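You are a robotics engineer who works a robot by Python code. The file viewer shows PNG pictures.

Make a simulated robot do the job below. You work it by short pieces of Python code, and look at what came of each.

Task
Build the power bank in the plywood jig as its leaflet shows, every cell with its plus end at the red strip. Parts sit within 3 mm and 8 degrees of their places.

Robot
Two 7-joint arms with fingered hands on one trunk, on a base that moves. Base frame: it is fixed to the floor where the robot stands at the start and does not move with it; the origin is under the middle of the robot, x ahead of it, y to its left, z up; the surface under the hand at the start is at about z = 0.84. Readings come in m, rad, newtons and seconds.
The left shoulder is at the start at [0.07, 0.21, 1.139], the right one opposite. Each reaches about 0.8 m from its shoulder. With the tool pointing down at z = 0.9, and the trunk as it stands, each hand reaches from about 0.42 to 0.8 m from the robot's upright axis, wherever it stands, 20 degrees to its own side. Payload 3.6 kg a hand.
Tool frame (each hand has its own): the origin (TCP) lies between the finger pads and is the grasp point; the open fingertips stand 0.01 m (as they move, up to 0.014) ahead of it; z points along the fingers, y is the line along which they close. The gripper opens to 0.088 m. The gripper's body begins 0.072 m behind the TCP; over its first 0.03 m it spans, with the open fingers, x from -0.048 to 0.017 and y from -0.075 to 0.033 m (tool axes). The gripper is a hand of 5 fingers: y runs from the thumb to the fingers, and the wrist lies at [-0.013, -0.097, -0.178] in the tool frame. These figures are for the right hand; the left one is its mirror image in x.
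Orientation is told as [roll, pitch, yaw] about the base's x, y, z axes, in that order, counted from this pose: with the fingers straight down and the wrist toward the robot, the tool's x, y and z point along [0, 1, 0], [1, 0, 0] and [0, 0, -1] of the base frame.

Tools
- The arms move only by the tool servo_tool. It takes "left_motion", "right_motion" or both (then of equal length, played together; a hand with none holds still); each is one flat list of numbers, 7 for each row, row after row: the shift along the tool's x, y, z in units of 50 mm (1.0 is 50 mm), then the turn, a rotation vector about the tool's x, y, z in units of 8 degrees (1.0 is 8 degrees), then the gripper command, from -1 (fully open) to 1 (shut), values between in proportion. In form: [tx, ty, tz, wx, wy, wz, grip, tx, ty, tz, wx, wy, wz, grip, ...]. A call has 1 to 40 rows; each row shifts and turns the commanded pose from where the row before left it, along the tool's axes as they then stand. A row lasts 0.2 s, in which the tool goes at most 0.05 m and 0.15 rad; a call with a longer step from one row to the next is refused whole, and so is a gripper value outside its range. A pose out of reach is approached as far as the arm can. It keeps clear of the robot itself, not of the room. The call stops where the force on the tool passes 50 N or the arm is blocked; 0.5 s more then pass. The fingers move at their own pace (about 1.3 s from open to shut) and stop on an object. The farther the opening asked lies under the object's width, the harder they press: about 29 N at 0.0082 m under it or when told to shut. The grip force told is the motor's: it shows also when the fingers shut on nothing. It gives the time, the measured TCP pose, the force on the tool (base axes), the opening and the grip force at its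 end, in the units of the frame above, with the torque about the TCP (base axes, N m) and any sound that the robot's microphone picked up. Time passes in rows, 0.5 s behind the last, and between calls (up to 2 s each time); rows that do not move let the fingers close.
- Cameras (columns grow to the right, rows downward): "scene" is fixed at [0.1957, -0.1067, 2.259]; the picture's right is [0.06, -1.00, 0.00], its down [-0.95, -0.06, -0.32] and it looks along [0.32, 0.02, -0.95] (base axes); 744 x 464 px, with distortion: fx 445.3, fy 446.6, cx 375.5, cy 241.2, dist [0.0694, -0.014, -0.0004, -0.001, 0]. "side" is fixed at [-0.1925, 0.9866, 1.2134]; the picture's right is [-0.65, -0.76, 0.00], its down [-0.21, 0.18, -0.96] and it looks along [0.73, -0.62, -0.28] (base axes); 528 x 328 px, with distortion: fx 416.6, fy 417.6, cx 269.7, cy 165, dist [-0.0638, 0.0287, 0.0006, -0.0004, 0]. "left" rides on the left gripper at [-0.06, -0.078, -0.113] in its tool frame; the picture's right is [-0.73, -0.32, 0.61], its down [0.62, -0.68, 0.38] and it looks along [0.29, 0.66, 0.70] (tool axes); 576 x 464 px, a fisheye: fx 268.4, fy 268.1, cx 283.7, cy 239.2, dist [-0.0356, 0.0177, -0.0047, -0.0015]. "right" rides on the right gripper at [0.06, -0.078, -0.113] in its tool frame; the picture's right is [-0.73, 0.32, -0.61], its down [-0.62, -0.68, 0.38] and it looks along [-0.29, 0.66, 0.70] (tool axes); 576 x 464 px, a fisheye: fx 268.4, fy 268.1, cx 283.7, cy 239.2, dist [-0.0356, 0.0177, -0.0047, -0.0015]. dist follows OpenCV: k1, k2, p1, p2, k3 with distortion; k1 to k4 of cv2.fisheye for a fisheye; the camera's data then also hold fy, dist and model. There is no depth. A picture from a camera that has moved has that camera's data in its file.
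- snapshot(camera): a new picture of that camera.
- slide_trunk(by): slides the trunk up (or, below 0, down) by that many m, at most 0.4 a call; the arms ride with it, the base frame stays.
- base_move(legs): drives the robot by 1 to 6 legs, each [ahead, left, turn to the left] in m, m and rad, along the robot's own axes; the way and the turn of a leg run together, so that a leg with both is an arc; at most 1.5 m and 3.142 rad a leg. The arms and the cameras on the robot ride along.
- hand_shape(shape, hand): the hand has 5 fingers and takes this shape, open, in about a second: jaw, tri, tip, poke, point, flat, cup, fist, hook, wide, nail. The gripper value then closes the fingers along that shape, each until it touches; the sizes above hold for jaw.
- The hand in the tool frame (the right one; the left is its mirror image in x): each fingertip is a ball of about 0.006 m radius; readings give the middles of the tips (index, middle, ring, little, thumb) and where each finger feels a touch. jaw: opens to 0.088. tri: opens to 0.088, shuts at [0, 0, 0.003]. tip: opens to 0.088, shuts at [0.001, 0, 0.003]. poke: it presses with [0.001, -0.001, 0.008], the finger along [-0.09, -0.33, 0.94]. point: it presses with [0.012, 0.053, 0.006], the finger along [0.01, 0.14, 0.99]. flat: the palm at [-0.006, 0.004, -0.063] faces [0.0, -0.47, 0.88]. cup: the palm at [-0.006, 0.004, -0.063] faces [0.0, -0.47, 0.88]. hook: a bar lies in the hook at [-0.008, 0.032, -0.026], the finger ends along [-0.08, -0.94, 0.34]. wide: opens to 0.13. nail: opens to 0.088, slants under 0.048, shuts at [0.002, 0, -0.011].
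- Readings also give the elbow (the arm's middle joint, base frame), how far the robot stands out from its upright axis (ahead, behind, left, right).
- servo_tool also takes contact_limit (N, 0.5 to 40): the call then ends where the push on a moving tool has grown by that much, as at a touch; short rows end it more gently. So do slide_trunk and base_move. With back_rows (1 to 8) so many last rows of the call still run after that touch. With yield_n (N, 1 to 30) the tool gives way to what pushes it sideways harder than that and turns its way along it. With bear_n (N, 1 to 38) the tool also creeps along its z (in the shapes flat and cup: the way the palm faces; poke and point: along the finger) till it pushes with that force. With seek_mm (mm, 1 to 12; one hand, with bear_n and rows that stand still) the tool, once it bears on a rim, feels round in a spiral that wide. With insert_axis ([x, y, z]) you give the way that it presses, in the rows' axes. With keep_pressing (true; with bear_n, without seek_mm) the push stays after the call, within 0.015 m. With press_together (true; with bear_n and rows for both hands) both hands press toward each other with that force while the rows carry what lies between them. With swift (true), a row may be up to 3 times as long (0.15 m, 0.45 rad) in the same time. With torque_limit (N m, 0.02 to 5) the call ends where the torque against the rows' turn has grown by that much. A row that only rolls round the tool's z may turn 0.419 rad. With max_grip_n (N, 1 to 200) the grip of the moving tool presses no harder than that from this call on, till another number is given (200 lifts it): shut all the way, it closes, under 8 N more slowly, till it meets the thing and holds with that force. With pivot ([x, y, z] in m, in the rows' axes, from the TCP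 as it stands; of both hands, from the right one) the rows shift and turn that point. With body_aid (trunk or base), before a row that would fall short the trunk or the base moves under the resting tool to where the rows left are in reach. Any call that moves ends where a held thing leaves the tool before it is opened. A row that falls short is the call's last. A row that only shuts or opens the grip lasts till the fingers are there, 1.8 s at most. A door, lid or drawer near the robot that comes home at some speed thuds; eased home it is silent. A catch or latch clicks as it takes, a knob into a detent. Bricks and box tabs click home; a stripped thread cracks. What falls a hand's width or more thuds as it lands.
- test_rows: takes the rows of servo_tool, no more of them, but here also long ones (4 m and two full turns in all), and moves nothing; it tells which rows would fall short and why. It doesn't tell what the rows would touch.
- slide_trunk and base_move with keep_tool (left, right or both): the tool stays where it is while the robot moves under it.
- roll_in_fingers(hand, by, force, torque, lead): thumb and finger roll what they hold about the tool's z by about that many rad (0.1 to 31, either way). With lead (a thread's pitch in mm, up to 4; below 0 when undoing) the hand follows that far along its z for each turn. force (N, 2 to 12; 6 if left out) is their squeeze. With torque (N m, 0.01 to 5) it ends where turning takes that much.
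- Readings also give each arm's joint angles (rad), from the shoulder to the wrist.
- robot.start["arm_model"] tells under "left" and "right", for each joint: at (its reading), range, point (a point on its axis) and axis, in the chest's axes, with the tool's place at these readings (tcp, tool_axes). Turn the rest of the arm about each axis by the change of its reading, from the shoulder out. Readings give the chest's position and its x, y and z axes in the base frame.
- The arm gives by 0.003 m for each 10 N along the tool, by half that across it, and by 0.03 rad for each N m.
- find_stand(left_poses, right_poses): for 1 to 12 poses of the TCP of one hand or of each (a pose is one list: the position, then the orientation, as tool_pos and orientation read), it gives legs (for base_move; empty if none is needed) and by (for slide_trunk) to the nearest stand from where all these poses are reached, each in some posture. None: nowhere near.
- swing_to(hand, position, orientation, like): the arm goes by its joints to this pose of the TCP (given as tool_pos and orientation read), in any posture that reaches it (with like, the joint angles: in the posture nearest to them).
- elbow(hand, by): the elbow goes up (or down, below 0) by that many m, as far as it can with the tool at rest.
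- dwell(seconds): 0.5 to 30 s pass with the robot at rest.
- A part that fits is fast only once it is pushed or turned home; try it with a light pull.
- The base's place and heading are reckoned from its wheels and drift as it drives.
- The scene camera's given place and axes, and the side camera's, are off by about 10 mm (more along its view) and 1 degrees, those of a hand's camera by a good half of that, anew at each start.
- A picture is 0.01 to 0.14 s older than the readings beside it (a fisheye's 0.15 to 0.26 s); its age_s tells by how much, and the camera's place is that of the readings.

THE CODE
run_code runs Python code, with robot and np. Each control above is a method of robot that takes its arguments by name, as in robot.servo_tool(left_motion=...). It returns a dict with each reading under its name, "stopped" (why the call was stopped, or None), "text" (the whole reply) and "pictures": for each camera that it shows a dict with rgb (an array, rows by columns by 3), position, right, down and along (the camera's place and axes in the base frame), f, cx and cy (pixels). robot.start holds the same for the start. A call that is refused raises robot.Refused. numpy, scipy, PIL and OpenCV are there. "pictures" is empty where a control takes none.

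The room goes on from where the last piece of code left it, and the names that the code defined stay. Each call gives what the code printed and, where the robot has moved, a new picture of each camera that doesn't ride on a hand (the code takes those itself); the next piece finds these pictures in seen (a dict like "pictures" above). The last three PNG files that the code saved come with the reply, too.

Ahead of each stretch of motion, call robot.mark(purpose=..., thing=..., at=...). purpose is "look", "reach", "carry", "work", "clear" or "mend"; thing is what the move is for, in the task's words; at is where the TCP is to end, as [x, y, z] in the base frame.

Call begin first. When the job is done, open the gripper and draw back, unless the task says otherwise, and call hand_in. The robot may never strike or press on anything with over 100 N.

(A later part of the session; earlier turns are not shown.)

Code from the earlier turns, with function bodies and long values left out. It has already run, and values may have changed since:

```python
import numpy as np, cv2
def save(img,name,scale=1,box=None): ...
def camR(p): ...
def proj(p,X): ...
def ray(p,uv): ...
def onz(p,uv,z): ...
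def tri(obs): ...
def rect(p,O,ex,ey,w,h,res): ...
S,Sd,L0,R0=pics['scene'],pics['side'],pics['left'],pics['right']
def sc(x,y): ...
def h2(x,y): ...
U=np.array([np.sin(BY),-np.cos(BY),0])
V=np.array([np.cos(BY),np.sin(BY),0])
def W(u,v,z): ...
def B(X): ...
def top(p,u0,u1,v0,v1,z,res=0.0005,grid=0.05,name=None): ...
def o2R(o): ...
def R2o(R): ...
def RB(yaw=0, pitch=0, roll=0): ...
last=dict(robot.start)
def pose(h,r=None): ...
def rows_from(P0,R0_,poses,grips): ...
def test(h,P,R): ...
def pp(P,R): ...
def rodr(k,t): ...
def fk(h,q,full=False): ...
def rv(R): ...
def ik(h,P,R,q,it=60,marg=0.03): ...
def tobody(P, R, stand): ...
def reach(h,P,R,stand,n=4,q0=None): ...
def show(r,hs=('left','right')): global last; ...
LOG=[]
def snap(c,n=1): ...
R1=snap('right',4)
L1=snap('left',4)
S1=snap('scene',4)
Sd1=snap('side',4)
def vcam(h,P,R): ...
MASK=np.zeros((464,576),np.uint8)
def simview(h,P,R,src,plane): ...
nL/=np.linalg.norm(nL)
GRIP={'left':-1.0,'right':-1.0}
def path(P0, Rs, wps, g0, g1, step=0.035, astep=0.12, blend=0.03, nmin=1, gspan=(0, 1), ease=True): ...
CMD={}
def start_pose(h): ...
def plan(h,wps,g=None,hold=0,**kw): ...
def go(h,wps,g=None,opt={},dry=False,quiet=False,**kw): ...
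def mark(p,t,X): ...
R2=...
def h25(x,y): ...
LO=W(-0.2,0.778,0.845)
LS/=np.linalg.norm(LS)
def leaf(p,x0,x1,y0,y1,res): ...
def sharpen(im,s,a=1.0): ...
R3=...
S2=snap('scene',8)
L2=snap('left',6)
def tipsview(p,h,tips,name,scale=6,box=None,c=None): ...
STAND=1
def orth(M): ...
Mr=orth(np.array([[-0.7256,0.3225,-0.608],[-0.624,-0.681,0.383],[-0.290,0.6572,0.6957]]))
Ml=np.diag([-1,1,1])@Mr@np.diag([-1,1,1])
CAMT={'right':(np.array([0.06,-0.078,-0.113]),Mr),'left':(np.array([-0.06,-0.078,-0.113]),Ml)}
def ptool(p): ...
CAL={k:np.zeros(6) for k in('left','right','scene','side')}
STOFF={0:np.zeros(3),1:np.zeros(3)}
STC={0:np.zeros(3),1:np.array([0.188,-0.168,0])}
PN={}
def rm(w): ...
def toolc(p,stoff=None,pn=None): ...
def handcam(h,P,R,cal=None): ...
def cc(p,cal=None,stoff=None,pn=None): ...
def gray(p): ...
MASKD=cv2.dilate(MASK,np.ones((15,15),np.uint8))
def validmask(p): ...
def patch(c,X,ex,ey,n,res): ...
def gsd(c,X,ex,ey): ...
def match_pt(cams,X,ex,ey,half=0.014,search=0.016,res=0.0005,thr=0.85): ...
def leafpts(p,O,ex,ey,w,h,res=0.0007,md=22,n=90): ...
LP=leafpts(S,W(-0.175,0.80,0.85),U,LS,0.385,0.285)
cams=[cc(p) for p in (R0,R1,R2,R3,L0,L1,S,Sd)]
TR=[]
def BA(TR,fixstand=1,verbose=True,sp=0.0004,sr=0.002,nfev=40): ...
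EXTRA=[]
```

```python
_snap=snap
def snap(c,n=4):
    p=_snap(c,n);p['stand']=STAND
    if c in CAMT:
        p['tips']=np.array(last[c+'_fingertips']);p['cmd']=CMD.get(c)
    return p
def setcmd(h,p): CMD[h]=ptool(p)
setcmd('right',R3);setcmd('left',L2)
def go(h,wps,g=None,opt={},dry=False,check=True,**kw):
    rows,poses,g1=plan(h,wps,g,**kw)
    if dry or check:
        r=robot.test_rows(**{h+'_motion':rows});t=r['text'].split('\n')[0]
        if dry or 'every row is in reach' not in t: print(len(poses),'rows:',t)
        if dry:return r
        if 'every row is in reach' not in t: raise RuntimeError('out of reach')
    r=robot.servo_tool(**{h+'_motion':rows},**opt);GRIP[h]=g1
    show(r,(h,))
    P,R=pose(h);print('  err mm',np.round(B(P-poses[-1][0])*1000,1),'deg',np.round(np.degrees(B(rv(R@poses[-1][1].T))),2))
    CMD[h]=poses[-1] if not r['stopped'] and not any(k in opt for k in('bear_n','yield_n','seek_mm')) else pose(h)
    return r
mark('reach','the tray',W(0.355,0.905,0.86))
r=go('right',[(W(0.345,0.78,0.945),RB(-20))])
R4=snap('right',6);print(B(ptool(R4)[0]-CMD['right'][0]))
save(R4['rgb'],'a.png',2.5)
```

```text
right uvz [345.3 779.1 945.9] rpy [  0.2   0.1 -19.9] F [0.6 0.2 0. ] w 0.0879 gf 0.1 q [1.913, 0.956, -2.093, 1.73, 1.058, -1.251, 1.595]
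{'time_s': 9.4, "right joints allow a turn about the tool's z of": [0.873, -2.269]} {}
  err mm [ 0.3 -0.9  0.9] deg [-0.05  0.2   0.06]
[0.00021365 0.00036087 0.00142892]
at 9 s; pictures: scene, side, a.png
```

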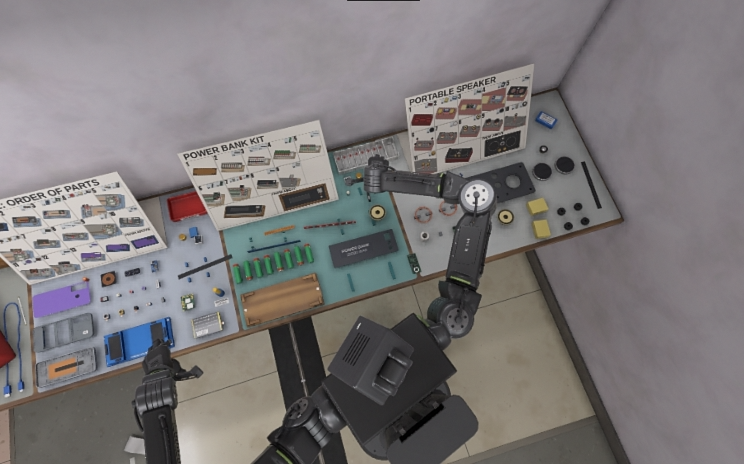

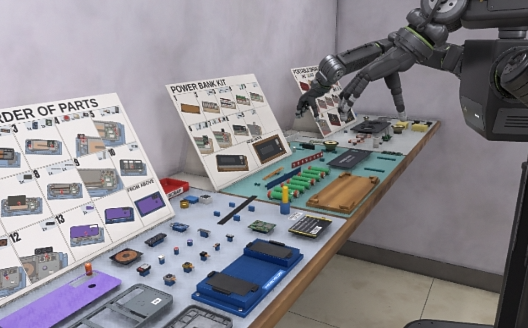

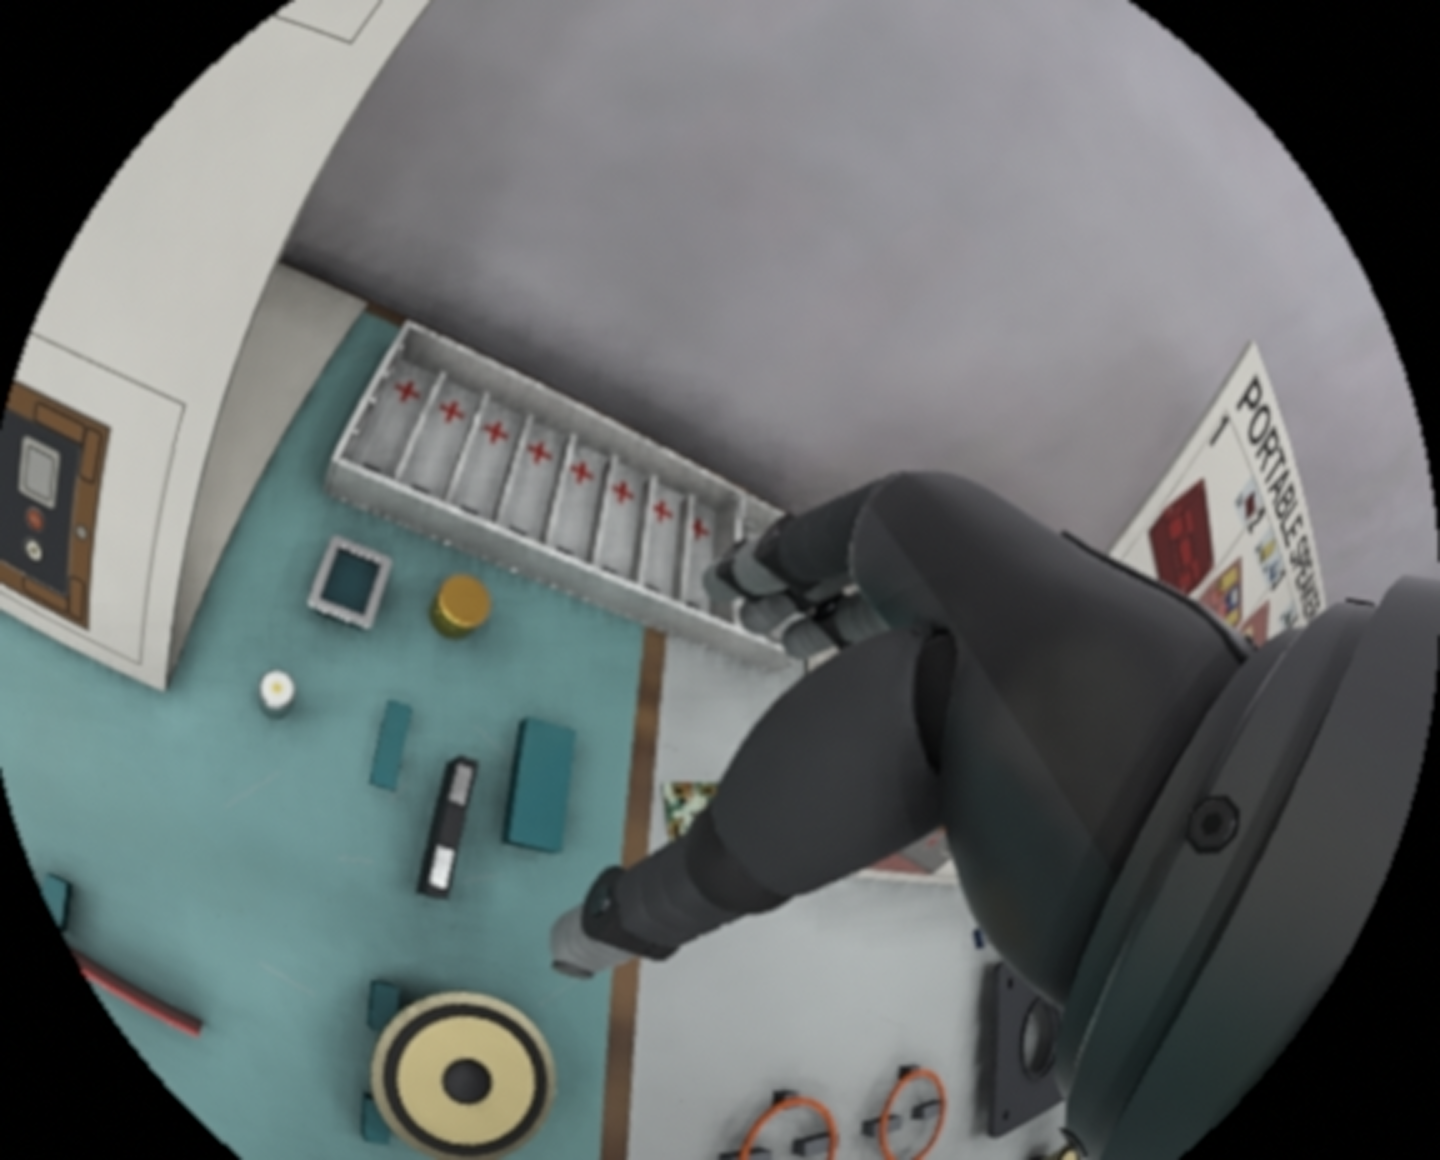

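```python
def rematch(TR,pics,search=0.004,thr=0.9):
    cams=[cc(p) for p in pics]
    for t in TR:
        if t.get('manual'):continue
        ex,ey=t.get('axes',(U,LS))
        cs=cams if 'until' not in t else [c for c in cams if t.get('since',0)<=c['t']<=t['until']]
        o=match_pt(cs,t['X'],ex,ey,half=t.get('half',0.014),search=search,thr=thr)
        if o:t['obs']=o
for p in (R0,L0,S,Sd):p['t']=0
PICS=[R0,R1,R2,R3,R4,L0,L1,S1,Sd1]
LP2=leafpts(cc(R3),LO+U*0.22,U,LS,0.19,0.1,md=14,n=25)
for X in LP2:
    o=match_pt([cc(p) for p in PICS],X,U,LS,half=0.012,search=0.008)
    if o:TR.append(dict(X=X,obs=o,plane='pb',half=0.012))
rematch(TR,PICS,search=0.008)
BA(TR)
Xs=np.array([t['X'] for t in TR]);c0=np.median(Xs,0);n_=np.linalg.svd(Xs-c0)[2][2];print(B(c0),B(n_),np.std((Xs-c0)@n_))
top(cc(R4),0.2,0.52,0.72,1.0,0.843,0.00025,grid=0.02,name='a.png');
top(cc(R0),0.2,0.52,0.72,1.0,0.843,0.00025,grid=0.02,name='b.png');
```

```text
left [ -5.3 -13.9  -0.1] +- [2.3 2.1 3.6] [-0.04  0.6  -0.22] +- [0.19 0.13 0.22]
right [-7.1 -0.3  0.5] +- [2.  1.5 3.6] [ 0.22 -0.47 -0.02] +- [0.15 0.1  0.14]
scene [-4.4 -8.4  4.9] +- [5.9 5.2 4.6] [0.   0.73 0.21] +- [0.18 0.23 0.18]
side [-3.2  0.1 -3.5] +- [4.8 4.6 5.4] [0.71 0.47 0.25] +- [0.18 0.26 0.22]
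it 9 stands {0: [-1.6, -3.3, 4.8]} med px {0: 0.06, 1: 0.1, 2: 0.09, 3: 0.17, 4: 0.05, 5: 0.08, 9: 0.07, 10: 0.09, 13: 0.08}
[0.04105554 0.84908449 0.98020286] [-0.00200736 -0.86847155  0.49573495] 0.0016683584202115674
at 9 s; pictures: a.png, b.png
```

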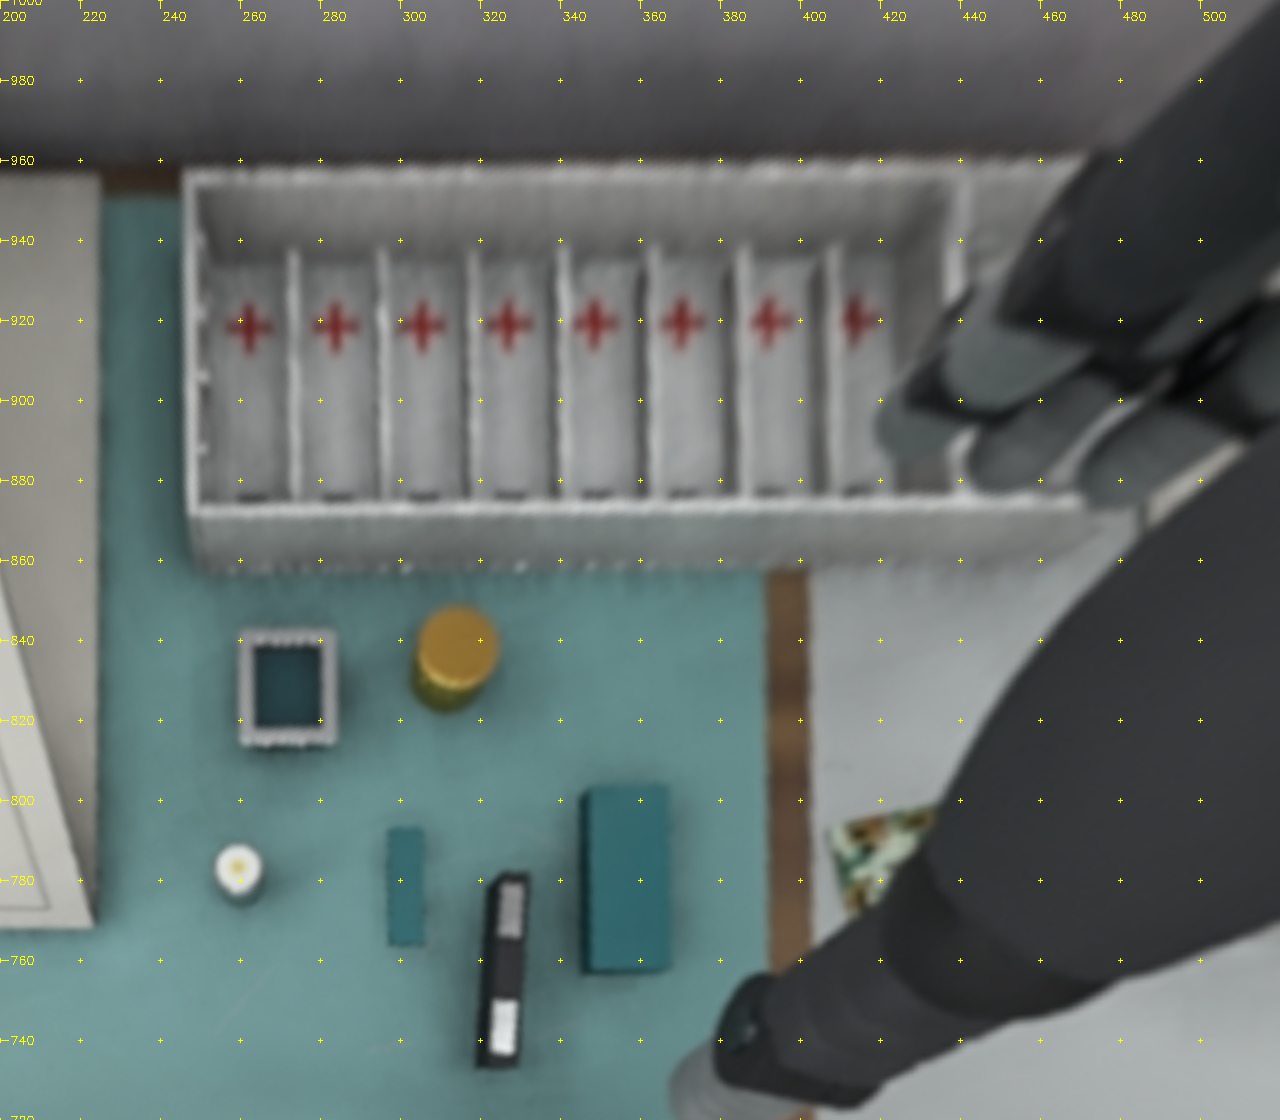

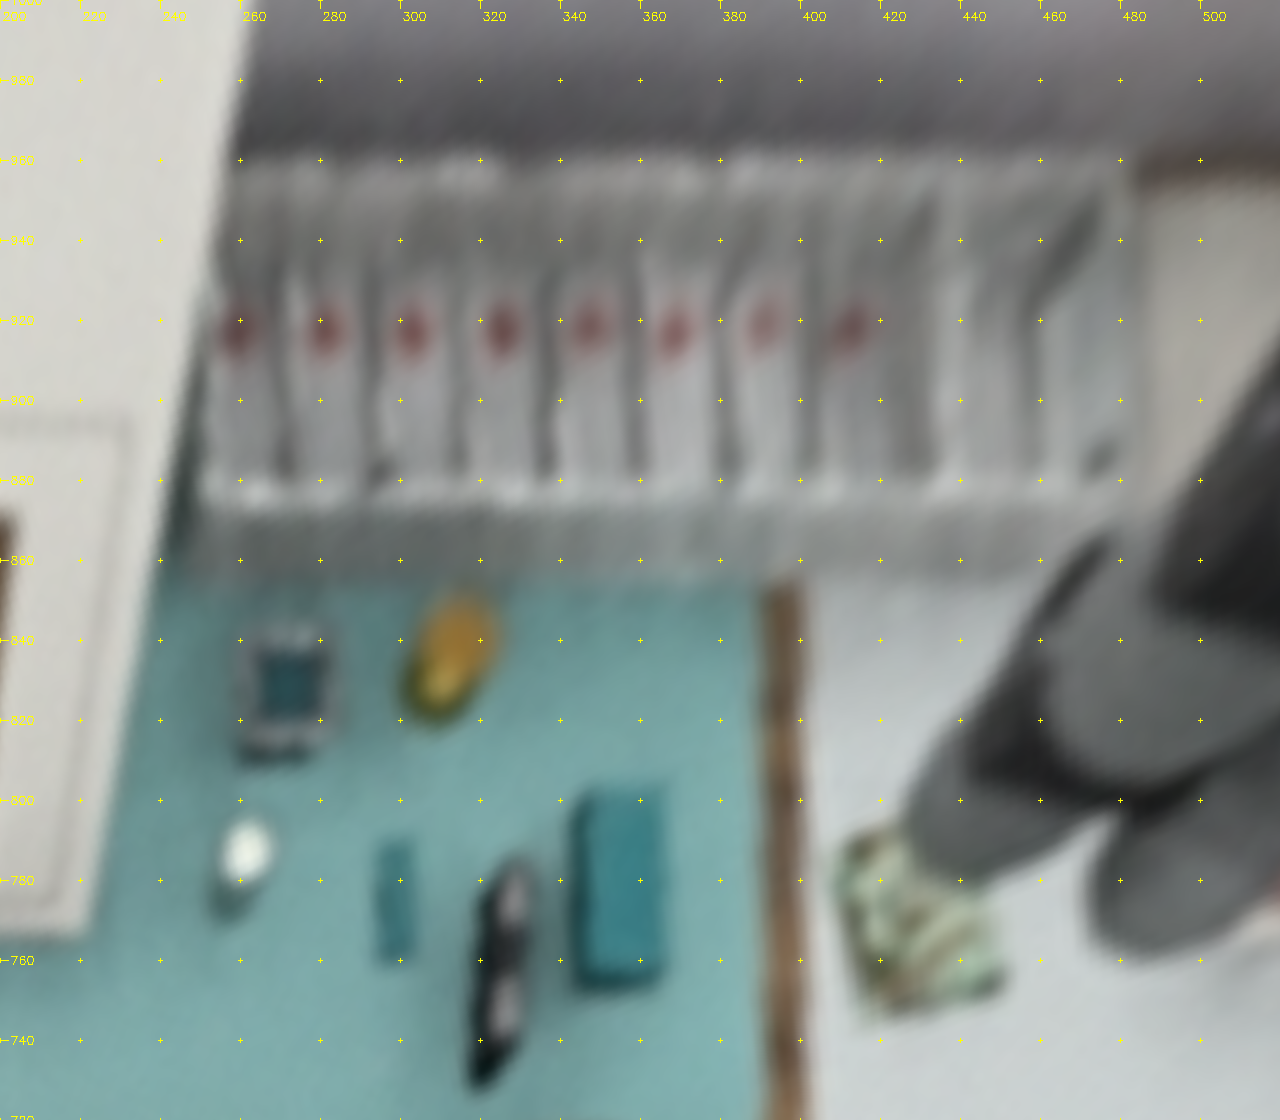

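```python
FEAT=[(0.262,0.918,0.843,.009),(0.305,0.919,0.843,.009),(0.348,0.92,0.843,.009),(0.392,0.92,0.843,.009),(0.272,0.828,0.845,.017),(0.301,0.778,0.841,.016),(0.425,0.772,0.843,.02),
(0.072,0.49,0.853,.009),(-0.157,0.49,0.853,.009),(0.2,0.585,0.85,.016),(0.25,0.585,0.85,.016),(0.335,0.6,0.85,.016),(0.335,0.565,0.85,.016),(-0.225,0.535,0.84,.024),(-0.30,0.465,0.85,.018),(-0.32,0.565,0.85,.016),(-0.048,0.72,0.85,.014),(0.045,0.72,0.85,.014),(-0.172,0.672,0.842,.013),(-0.34,0.652,0.842,.013),(0.335,0.685,0.868,.016),(0.259,0.778,0.862,.008),(-0.55,0.71,0.85,.018),(-0.64,0.68,0.85,.014),(0.40,0.48,0.842,.018),(0.48,0.63,0.85,.03),(-0.18,0.435,0.84,.018),(0.395,0.435,0.84,.018)]
cams=[cc(p) for p in PICS]
for u,v,z,hf in FEAT:
    X=W(u,v,z);o=match_pt(cams,X,U,V,half=hf,search=0.008,thr=0.85)
    print((u,v),[i for i,_ in o])
    if o:TR.append(dict(X=X,obs=o,axes=(U,V),half=hf,sig=0.5,name=(u,v),until=1e9))
BA(TR);rematch(TR,PICS,thr=0.88);BA(TR)
def resid(t): return [(i,round(float(np.linalg.norm(proj(cc(LOG[i]),t['X'])-uv)),1)) for i,uv in t['obs']]
for t in TR:
    if 'name' in t: print(t['name'],np.round(B(t['X'])*1000,1),resid(t))
```

```text
(0.262, 0.918) []
(0.305, 0.919) []
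(0.348, 0.92) []
(0.392, 0.92) []
(0.272, 0.828) [13, 2]
(0.301, 0.778) [13, 9]
(0.425, 0.772) []
(0.072, 0.49) [9, 0, 2]
(-0.157, 0.49) [10, 1, 0, 2]
(0.2, 0.585) [0, 9, 2, 10]
(0.25, 0.585) [9, 0, 2, 10]
(0.335, 0.6) [2, 9]
(0.335, 0.565) []
(-0.225, 0.535) [10, 1, 2, 0]
(-0.3, 0.465) [1, 2, 3]
(-0.32, 0.565) [2, 1, 0]
(-0.048, 0.72) [4, 0, 9]
(0.045, 0.72) []
(-0.172, 0.672) [0, 2, 10, 1]
(-0.34, 0.652) [2, 0, 1]
(0.335, 0.685) [13, 5, 9, 0, 10]
(0.259, 0.778) [13, 9]
(-0.55, 0.71) [2, 0]
(-0.64, 0.68) []
(0.4, 0.48) []
(0.48, 0.63) []
(-0.18, 0.435) [10, 1, 2]
(0.395, 0.435) []
left [ -4.3 -14.1  -0.4] +- [2.  1.9 3.6] [-0.06  0.56 -0.19] +- [0.18 0.13 0.18]
right [-6.7 -0.7  0.1] +- [1.8 1.4 3.5] [ 0.18 -0.49 -0.02] +- [0.13 0.1  0.13]
scene [-6.7 -8.5  5.3] +- [5.4 4.5 4.4] [0.02 0.66 0.19] +- [0.16 0.21 0.16]
side [-2.   1.8 -4.3] +- [4.1 4.3 5.3] [0.66 0.43 0.16] +- [0.17 0.25 0.2 ]
it 9 stands {0: [-2.0, -3.3, 4.5]} med px {0: 0.07, 1: 0.1, 2: 0.1, 3: 0.16, 4: 0.06, 5: 0.08, 9: 0.08, 10: 0.09, 13: 0.07}
left [ -4.2 -14.1  -0.6] +- [2.  1.8 3.6] [-0.04  0.55 -0.2 ] +- [0.17 0.12 0.18]
right [-6.7 -0.7  0. ] +- [1.8 1.4 3.5] [ 0.19 -0.49 -0.03] +- [0.13 0.1  0.13]
scene [-6.7 -9.1  5.5] +- [5.3 4.3 4.4] [0.03 0.66 0.21] +- [0.16 0.21 0.16]
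side [-3.9 -1.8 -5.9] +- [3.7 3.3 4.2] [0.78 0.27 0.33] +- [0.12 0.17 0.15]
it 9 stands {0: [-2.0, -3.3, 4.4]} med px {0: 0.06, 1: 0.09, 2: 0.11, 3: 0.17, 4: 0.07, 5: 0.1, 9: 0.08, 10: 0.09, 13: 0.08}
(0.272, 0.828) [271.5 825.1 850.9] [(13, 0.1), (2, 0.3)]
(0.301, 0.778) [301.7 779.8 833.5] [(13, 0.0), (9, 0.1), (10, 0.1)]
(0.072, 0.49) [ 70.5 490.4 843.6] [(9, 0.0), (0, 0.2), (2, 0.2), (10, 0.1)]
(-0.157, 0.49) [-155.9  491.9  844.9] [(10, 0.1), (1, 0.1), (0, 0.2), (2, 0.3)]
(0.2, 0.585) [201.9 586.  844.6] [(0, 0.2), (9, 0.1), (2, 0.1), (10, 0.1)]
(0.25, 0.585) [252.1 585.9 844.8] [(9, 0.2), (0, 0.2), (2, 0.1), (10, 0.1)]
(0.335, 0.6) [335.4 600.4 845.7] [(2, 0.1), (9, 0.1)]
(-0.225, 0.535) [-225.9  537.3  835.3] [(10, 0.2), (1, 0.1), (2, 0.1), (0, 0.2), (3, 0.1)]
(-0.3, 0.465) [-300.9  465.4  848.1] [(1, 0.1), (2, 0.2), (3, 0.3)]
(-0.32, 0.565) [-323.2  566.8  844.8] [(2, 0.1), (1, 0.0), (0, 0.1)]
(-0.048, 0.72) [-46.2 722.1 835. ] [(4, 0.1), (0, 0.5), (9, 0.3), (10, 0.2), (1, 0.1)]
(-0.172, 0.672) [-175.7  674.   835.2] [(0, 0.1), (2, 0.1), (10, 0.1), (1, 0.2)]
(-0.34, 0.652) [-343.2  655.   835.8] [(2, 0.1), (0, 0.1), (1, 0.1), (3, 0.1)]
(0.335, 0.685) [336.  684.3 863.9] [(13, 0.2), (5, 0.4), (9, 0.4), (0, 0.2), (4, 0.1), (10, 0.2)]
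(0.259, 0.778) [258.1 780.8 851.4] [(13, 0.0), (9, 0.1)]
(-0.55, 0.71) [-553.6  713.7  844.7] [(2, 0.2), (3, 0.1), (0, 0.3)]
(-0.18, 0.435) [-180.1  435.5  834.6] [(10, 0.1), (1, 0.1), (2, 0.1), (3, 0.1)]
at 9 s; pictures: none, as the robot has not moved
```

```python
def stack(ims,name,ax=0):
    save(np.concatenate(ims,ax),name)
stack([top(cc(R4),0.22,0.50,0.83,0.98,z,0.00025,grid=0.02) for z in (0.834,0.858)],'a.png')
stack([top(cc(p),0.22,0.50,0.83,0.98,0.858,0.00025,grid=0.02) for p in (R0,S2)],'b.png')
stack([top(cc(p),-0.19,0.11,0.42,0.56,0.850,0.00025,grid=0.02) for p in (R1,L0)],'c.png')
```

```text
at 9 s; pictures: a.png, b.png, c.png
```

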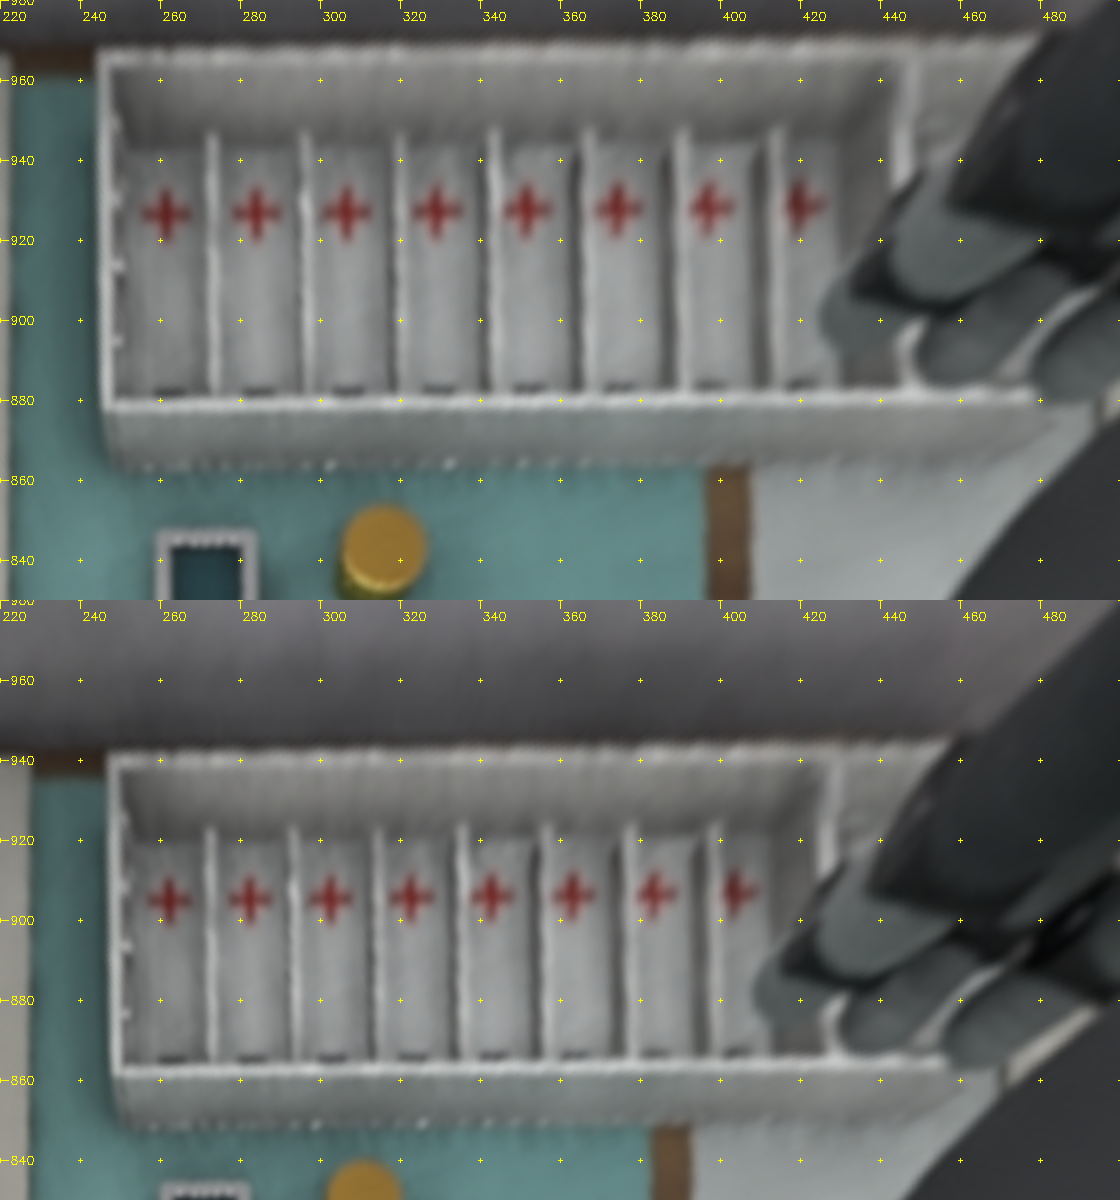

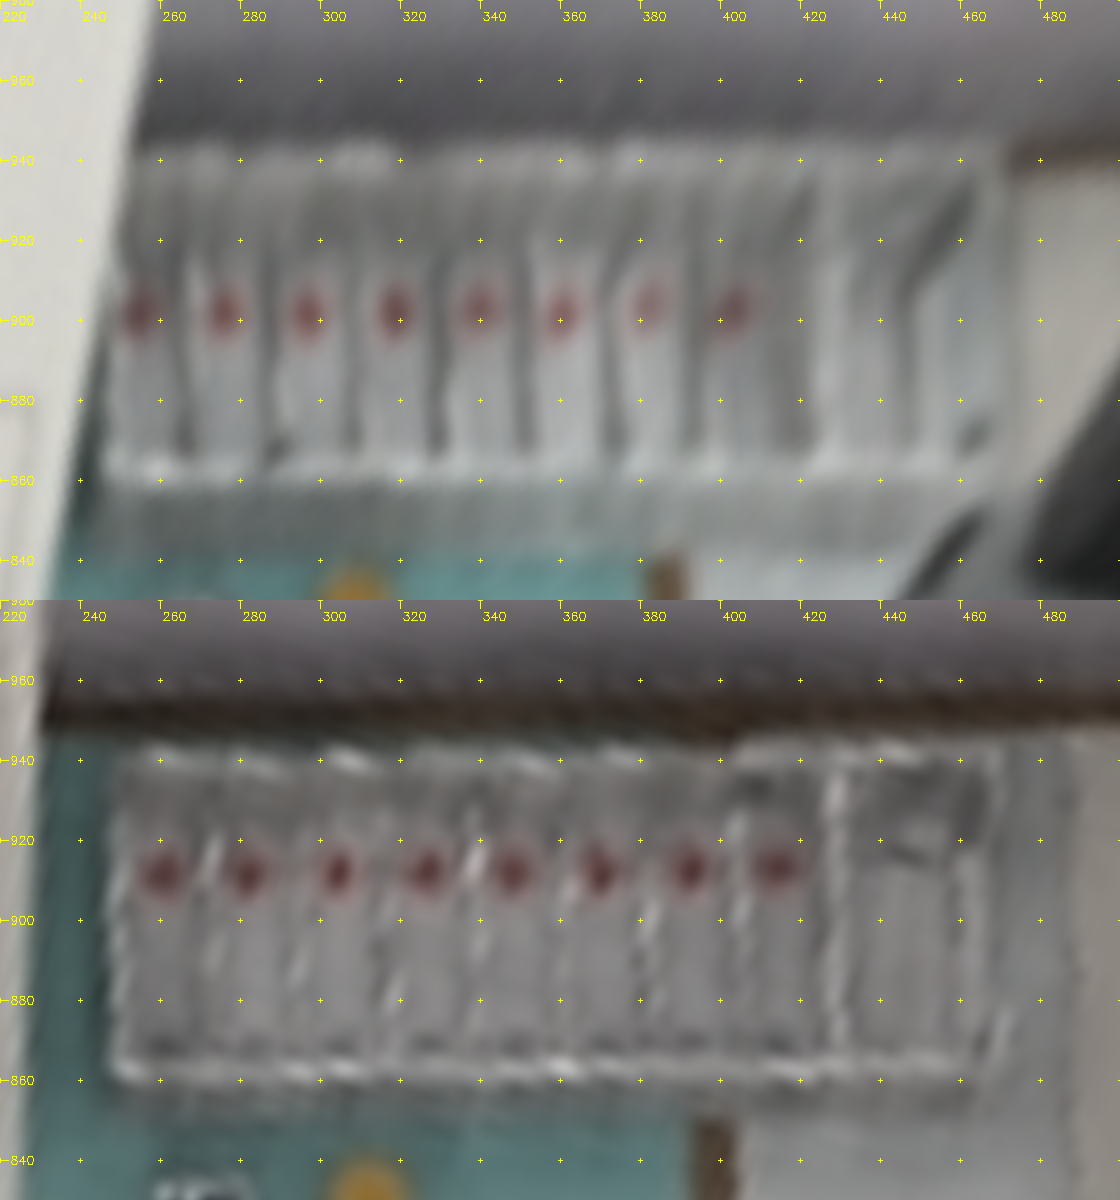

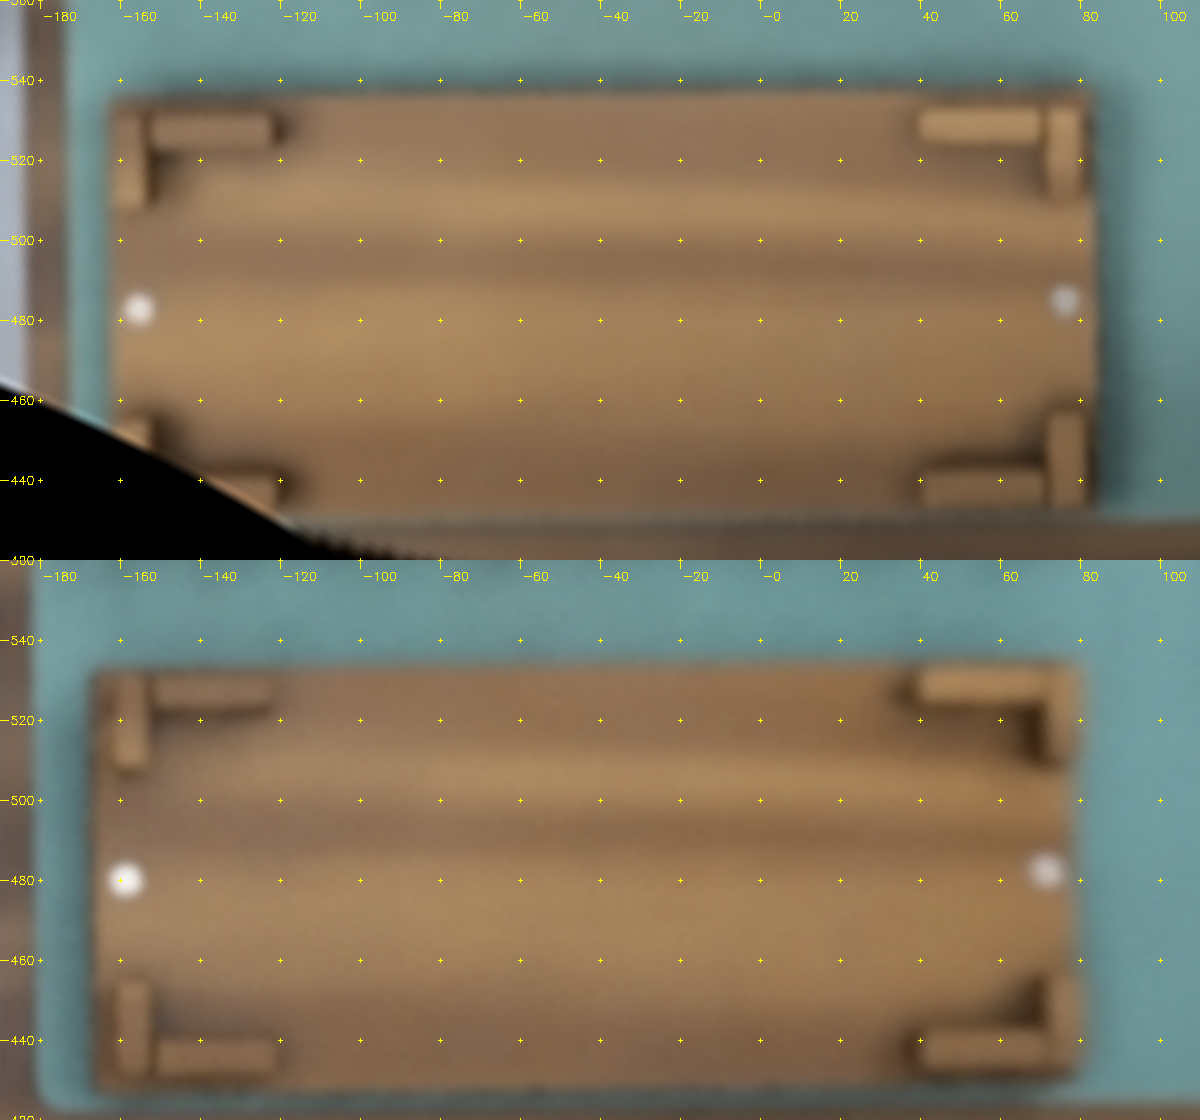

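```python
r=go('right',[(W(0.358,0.885,0.925),RB(-3)),(W(0.36,0.901,0.89),RB(0.5)),(W(0.36,0.903,0.853),RB(0.5))],dry=True)
if 'every row' in r['text']:
    r=go('right',[(W(0.358,0.88,0.92),RB(-3)),(W(0.36,0.899,0.885),RB(0.5))])
    R5=snap('right',6);print(B(ptool(R5)[0]-CMD['right'][0]))
    save(R5['rgb'],'a.png',2.5)
```

```text
7 rows: every row is in reach
right uvz [363.5 898.6 884.2] rpy [ 0.1 -0.1  0.4] F [0.  0.1 0.4] w 0.0879 gf 0.0 q [1.651, 0.766, -2.028, 1.033, 1.354, -0.744, 0.82]
{'time_s': 11.1, "right joints allow a turn about the tool's z of": [1.047, -0.873]} {}
  err mm [ 3.5 -0.4 -0.8] deg [ 0.06  0.12 -0.1 ]
[ 0.00051003 -0.00143027  0.00034763]
at 11 s; pictures: scene, side, a.png
```

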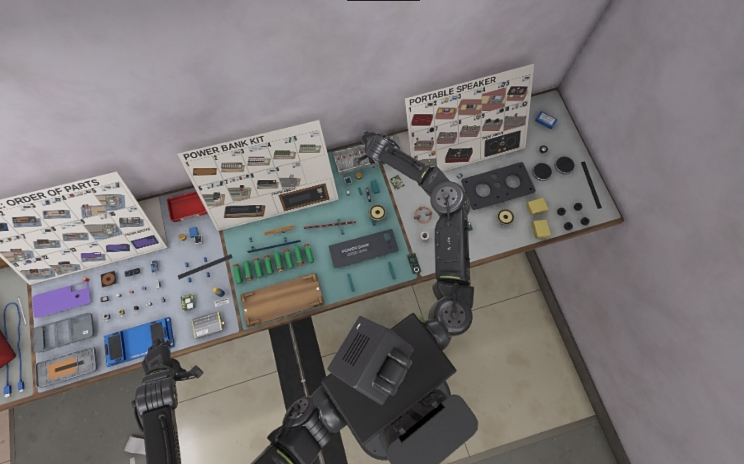

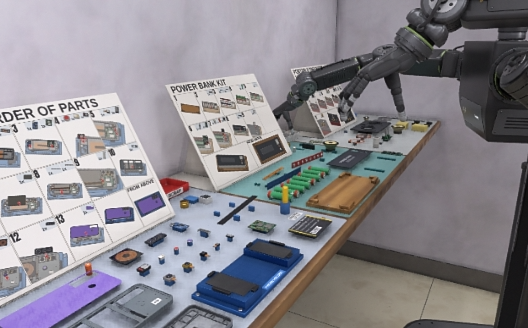

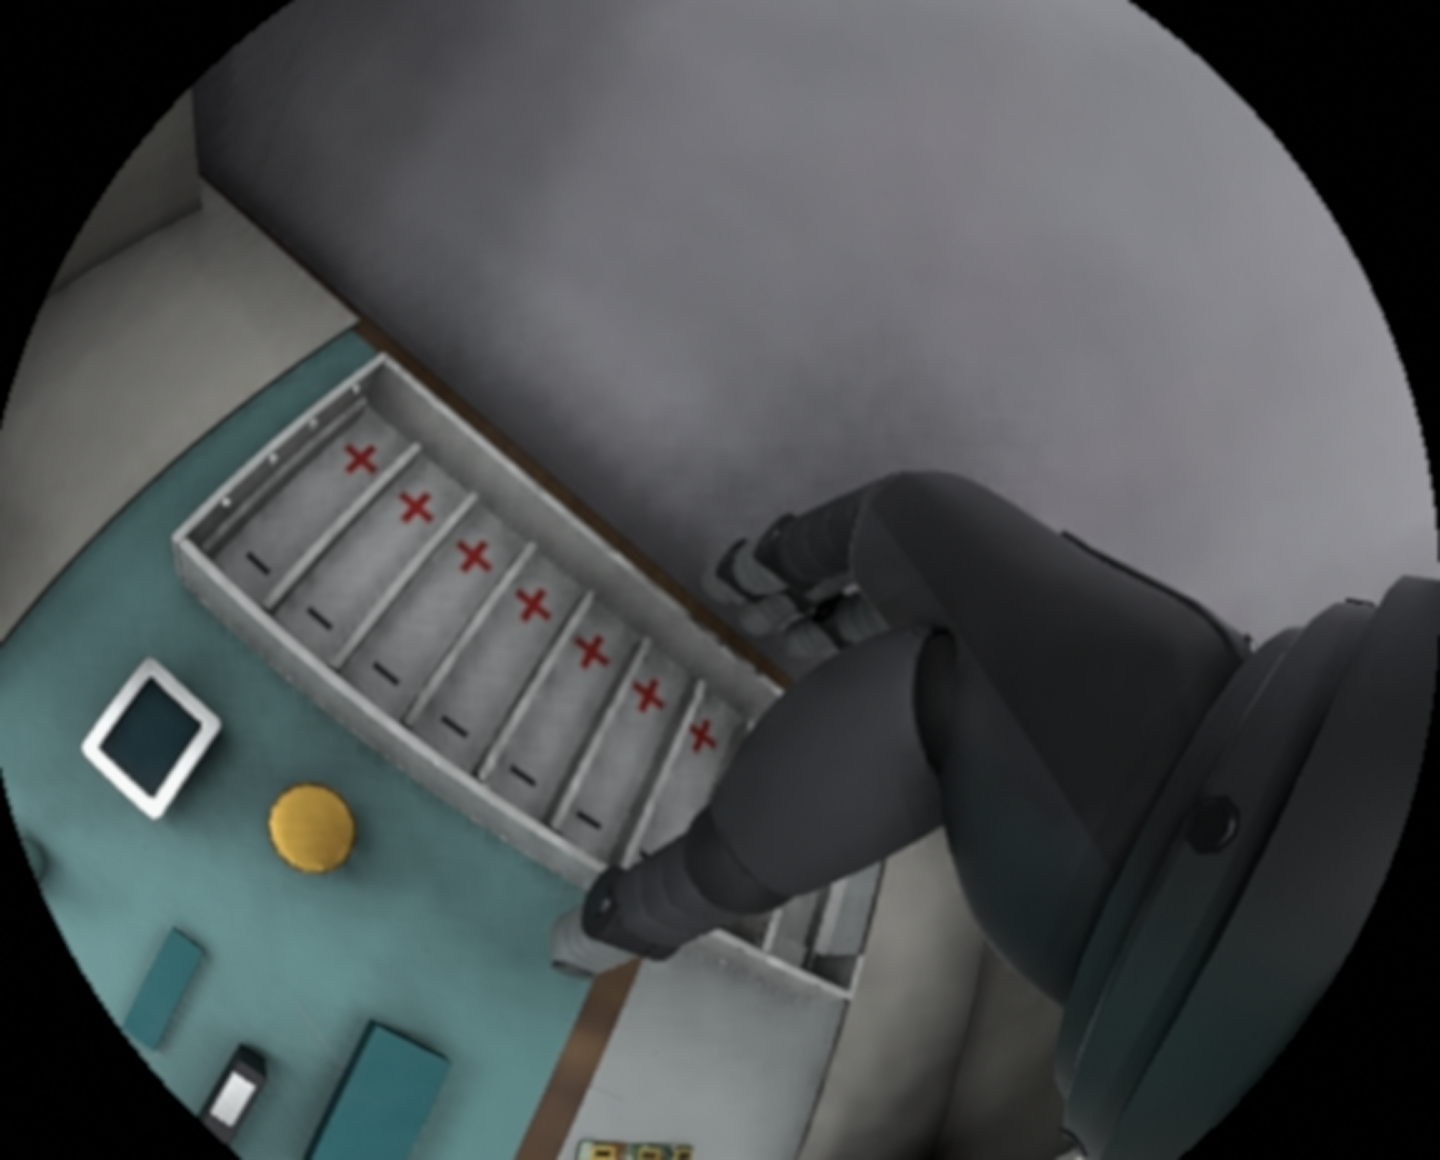

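```python
PICS.append(R5);cams=[cc(p) for p in PICS]
for u,v,z,hf in [(0.2615+0.0222*i,0.9245+0.0002*i,0.8365,.008) for i in range(7)]+[(0.312,0.832,0.848,0.013)]:
    X=W(u,v,z);o=match_pt([cc(R4),cc(R5)],X,U,V,half=hf,search=0.006,thr=0.8)
    print((u,v),[i for i,_ in o])
    if o:TR.append(dict(X=X,obs=o,axes=(U,V),half=hf,sig=0.4,name=(u,v),until=12,manual=True))
rematch(TR,PICS,thr=0.88);BA(TR)
for t in TR[-9:]: print(t['name'],np.round(B(t['X'])*1000,1),resid(t))
stack([top(cc(p),0.22,0.50,0.83,0.98,0.857,0.00025,grid=0.02) for p in (R4,R5)],'a.png')
stack([top(cc(p),0.22,0.50,0.83,0.98,0.834,0.00025,grid=0.02) for p in (R4,R5)],'b.png')
print(PN[R5['id']],B(toolc(R5)[0]))
```

```text
(0.2615, 0.9245) []
(0.2837, 0.9247) [14, 13]
(0.3059, 0.9248999999999999) [14, 13]
(0.3281, 0.9251) [14, 13]
(0.3503, 0.9253) [14, 13]
(0.3725, 0.9255) [14, 13]
(0.39470000000000005, 0.9257) []
(0.312, 0.832) []
left [ -4.9 -15.1  -0.6] +- [1.9 1.6 3.5] [ 0.02  0.57 -0.21] +- [0.17 0.12 0.16]
right [-7.4 -1.5  0.3] +- [1.7 1.2 3.5] [ 0.28 -0.45 -0.06] +- [0.12 0.1  0.11]
scene [ -4.7 -10.3   4.6] +- [5.2 4.3 4.3] [0.05 0.76 0.25] +- [0.16 0.2  0.13]
side [-4.  -4.1 -4.8] +- [3.2 3.  4.2] [0.82 0.35 0.37] +- [0.11 0.17 0.13]
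it 9 stands {0: [-1.1, -4.0, 5.0]} med px {0: 0.06, 1: 0.1, 2: 0.1, 3: 0.16, 4: 0.07, 5: 0.11, 9: 0.08, 10: 0.09, 13: 0.11, 14: 0.15}
(0.335, 0.685) [335.8 683.4 863.8] [(13, 0.2), (5, 0.4), (9, 0.4), (0, 0.3), (4, 0.2), (10, 0.2)]
(0.259, 0.778) [258.  779.3 851.6] [(13, 0.1), (9, 0.2)]
(-0.55, 0.71) [-552.4  712.6  845.2] [(2, 0.2), (3, 0.0), (0, 0.2)]
(-0.18, 0.435) [-179.4  434.4  835. ] [(10, 0.1), (1, 0.1), (2, 0.1), (3, 0.1)]
(0.2837, 0.9247) [284.6 922.9 837.5] [(14, 0.2), (13, 0.3)]
(0.3059, 0.9248999999999999) [306.6 922.7 838. ] [(14, 0.1), (13, 0.1)]
(0.3281, 0.9251) [328.5 922.5 838.7] [(14, 0.0), (13, 0.1)]
(0.3503, 0.9253) [350.6 922.6 838.6] [(14, 0.2), (13, 0.4)]
(0.3725, 0.9255) [373.  923.6 837.4] [(14, 0.2), (13, 0.5)]
[ 1.08942768e-04 -2.60080989e-04  2.04955958e-04 -3.77111164e-05
 -1.71430407e-04 -5.16228904e-04] [0.36079169 0.89758315 0.88555258]
at 11 s; pictures: a.png, b.png
```

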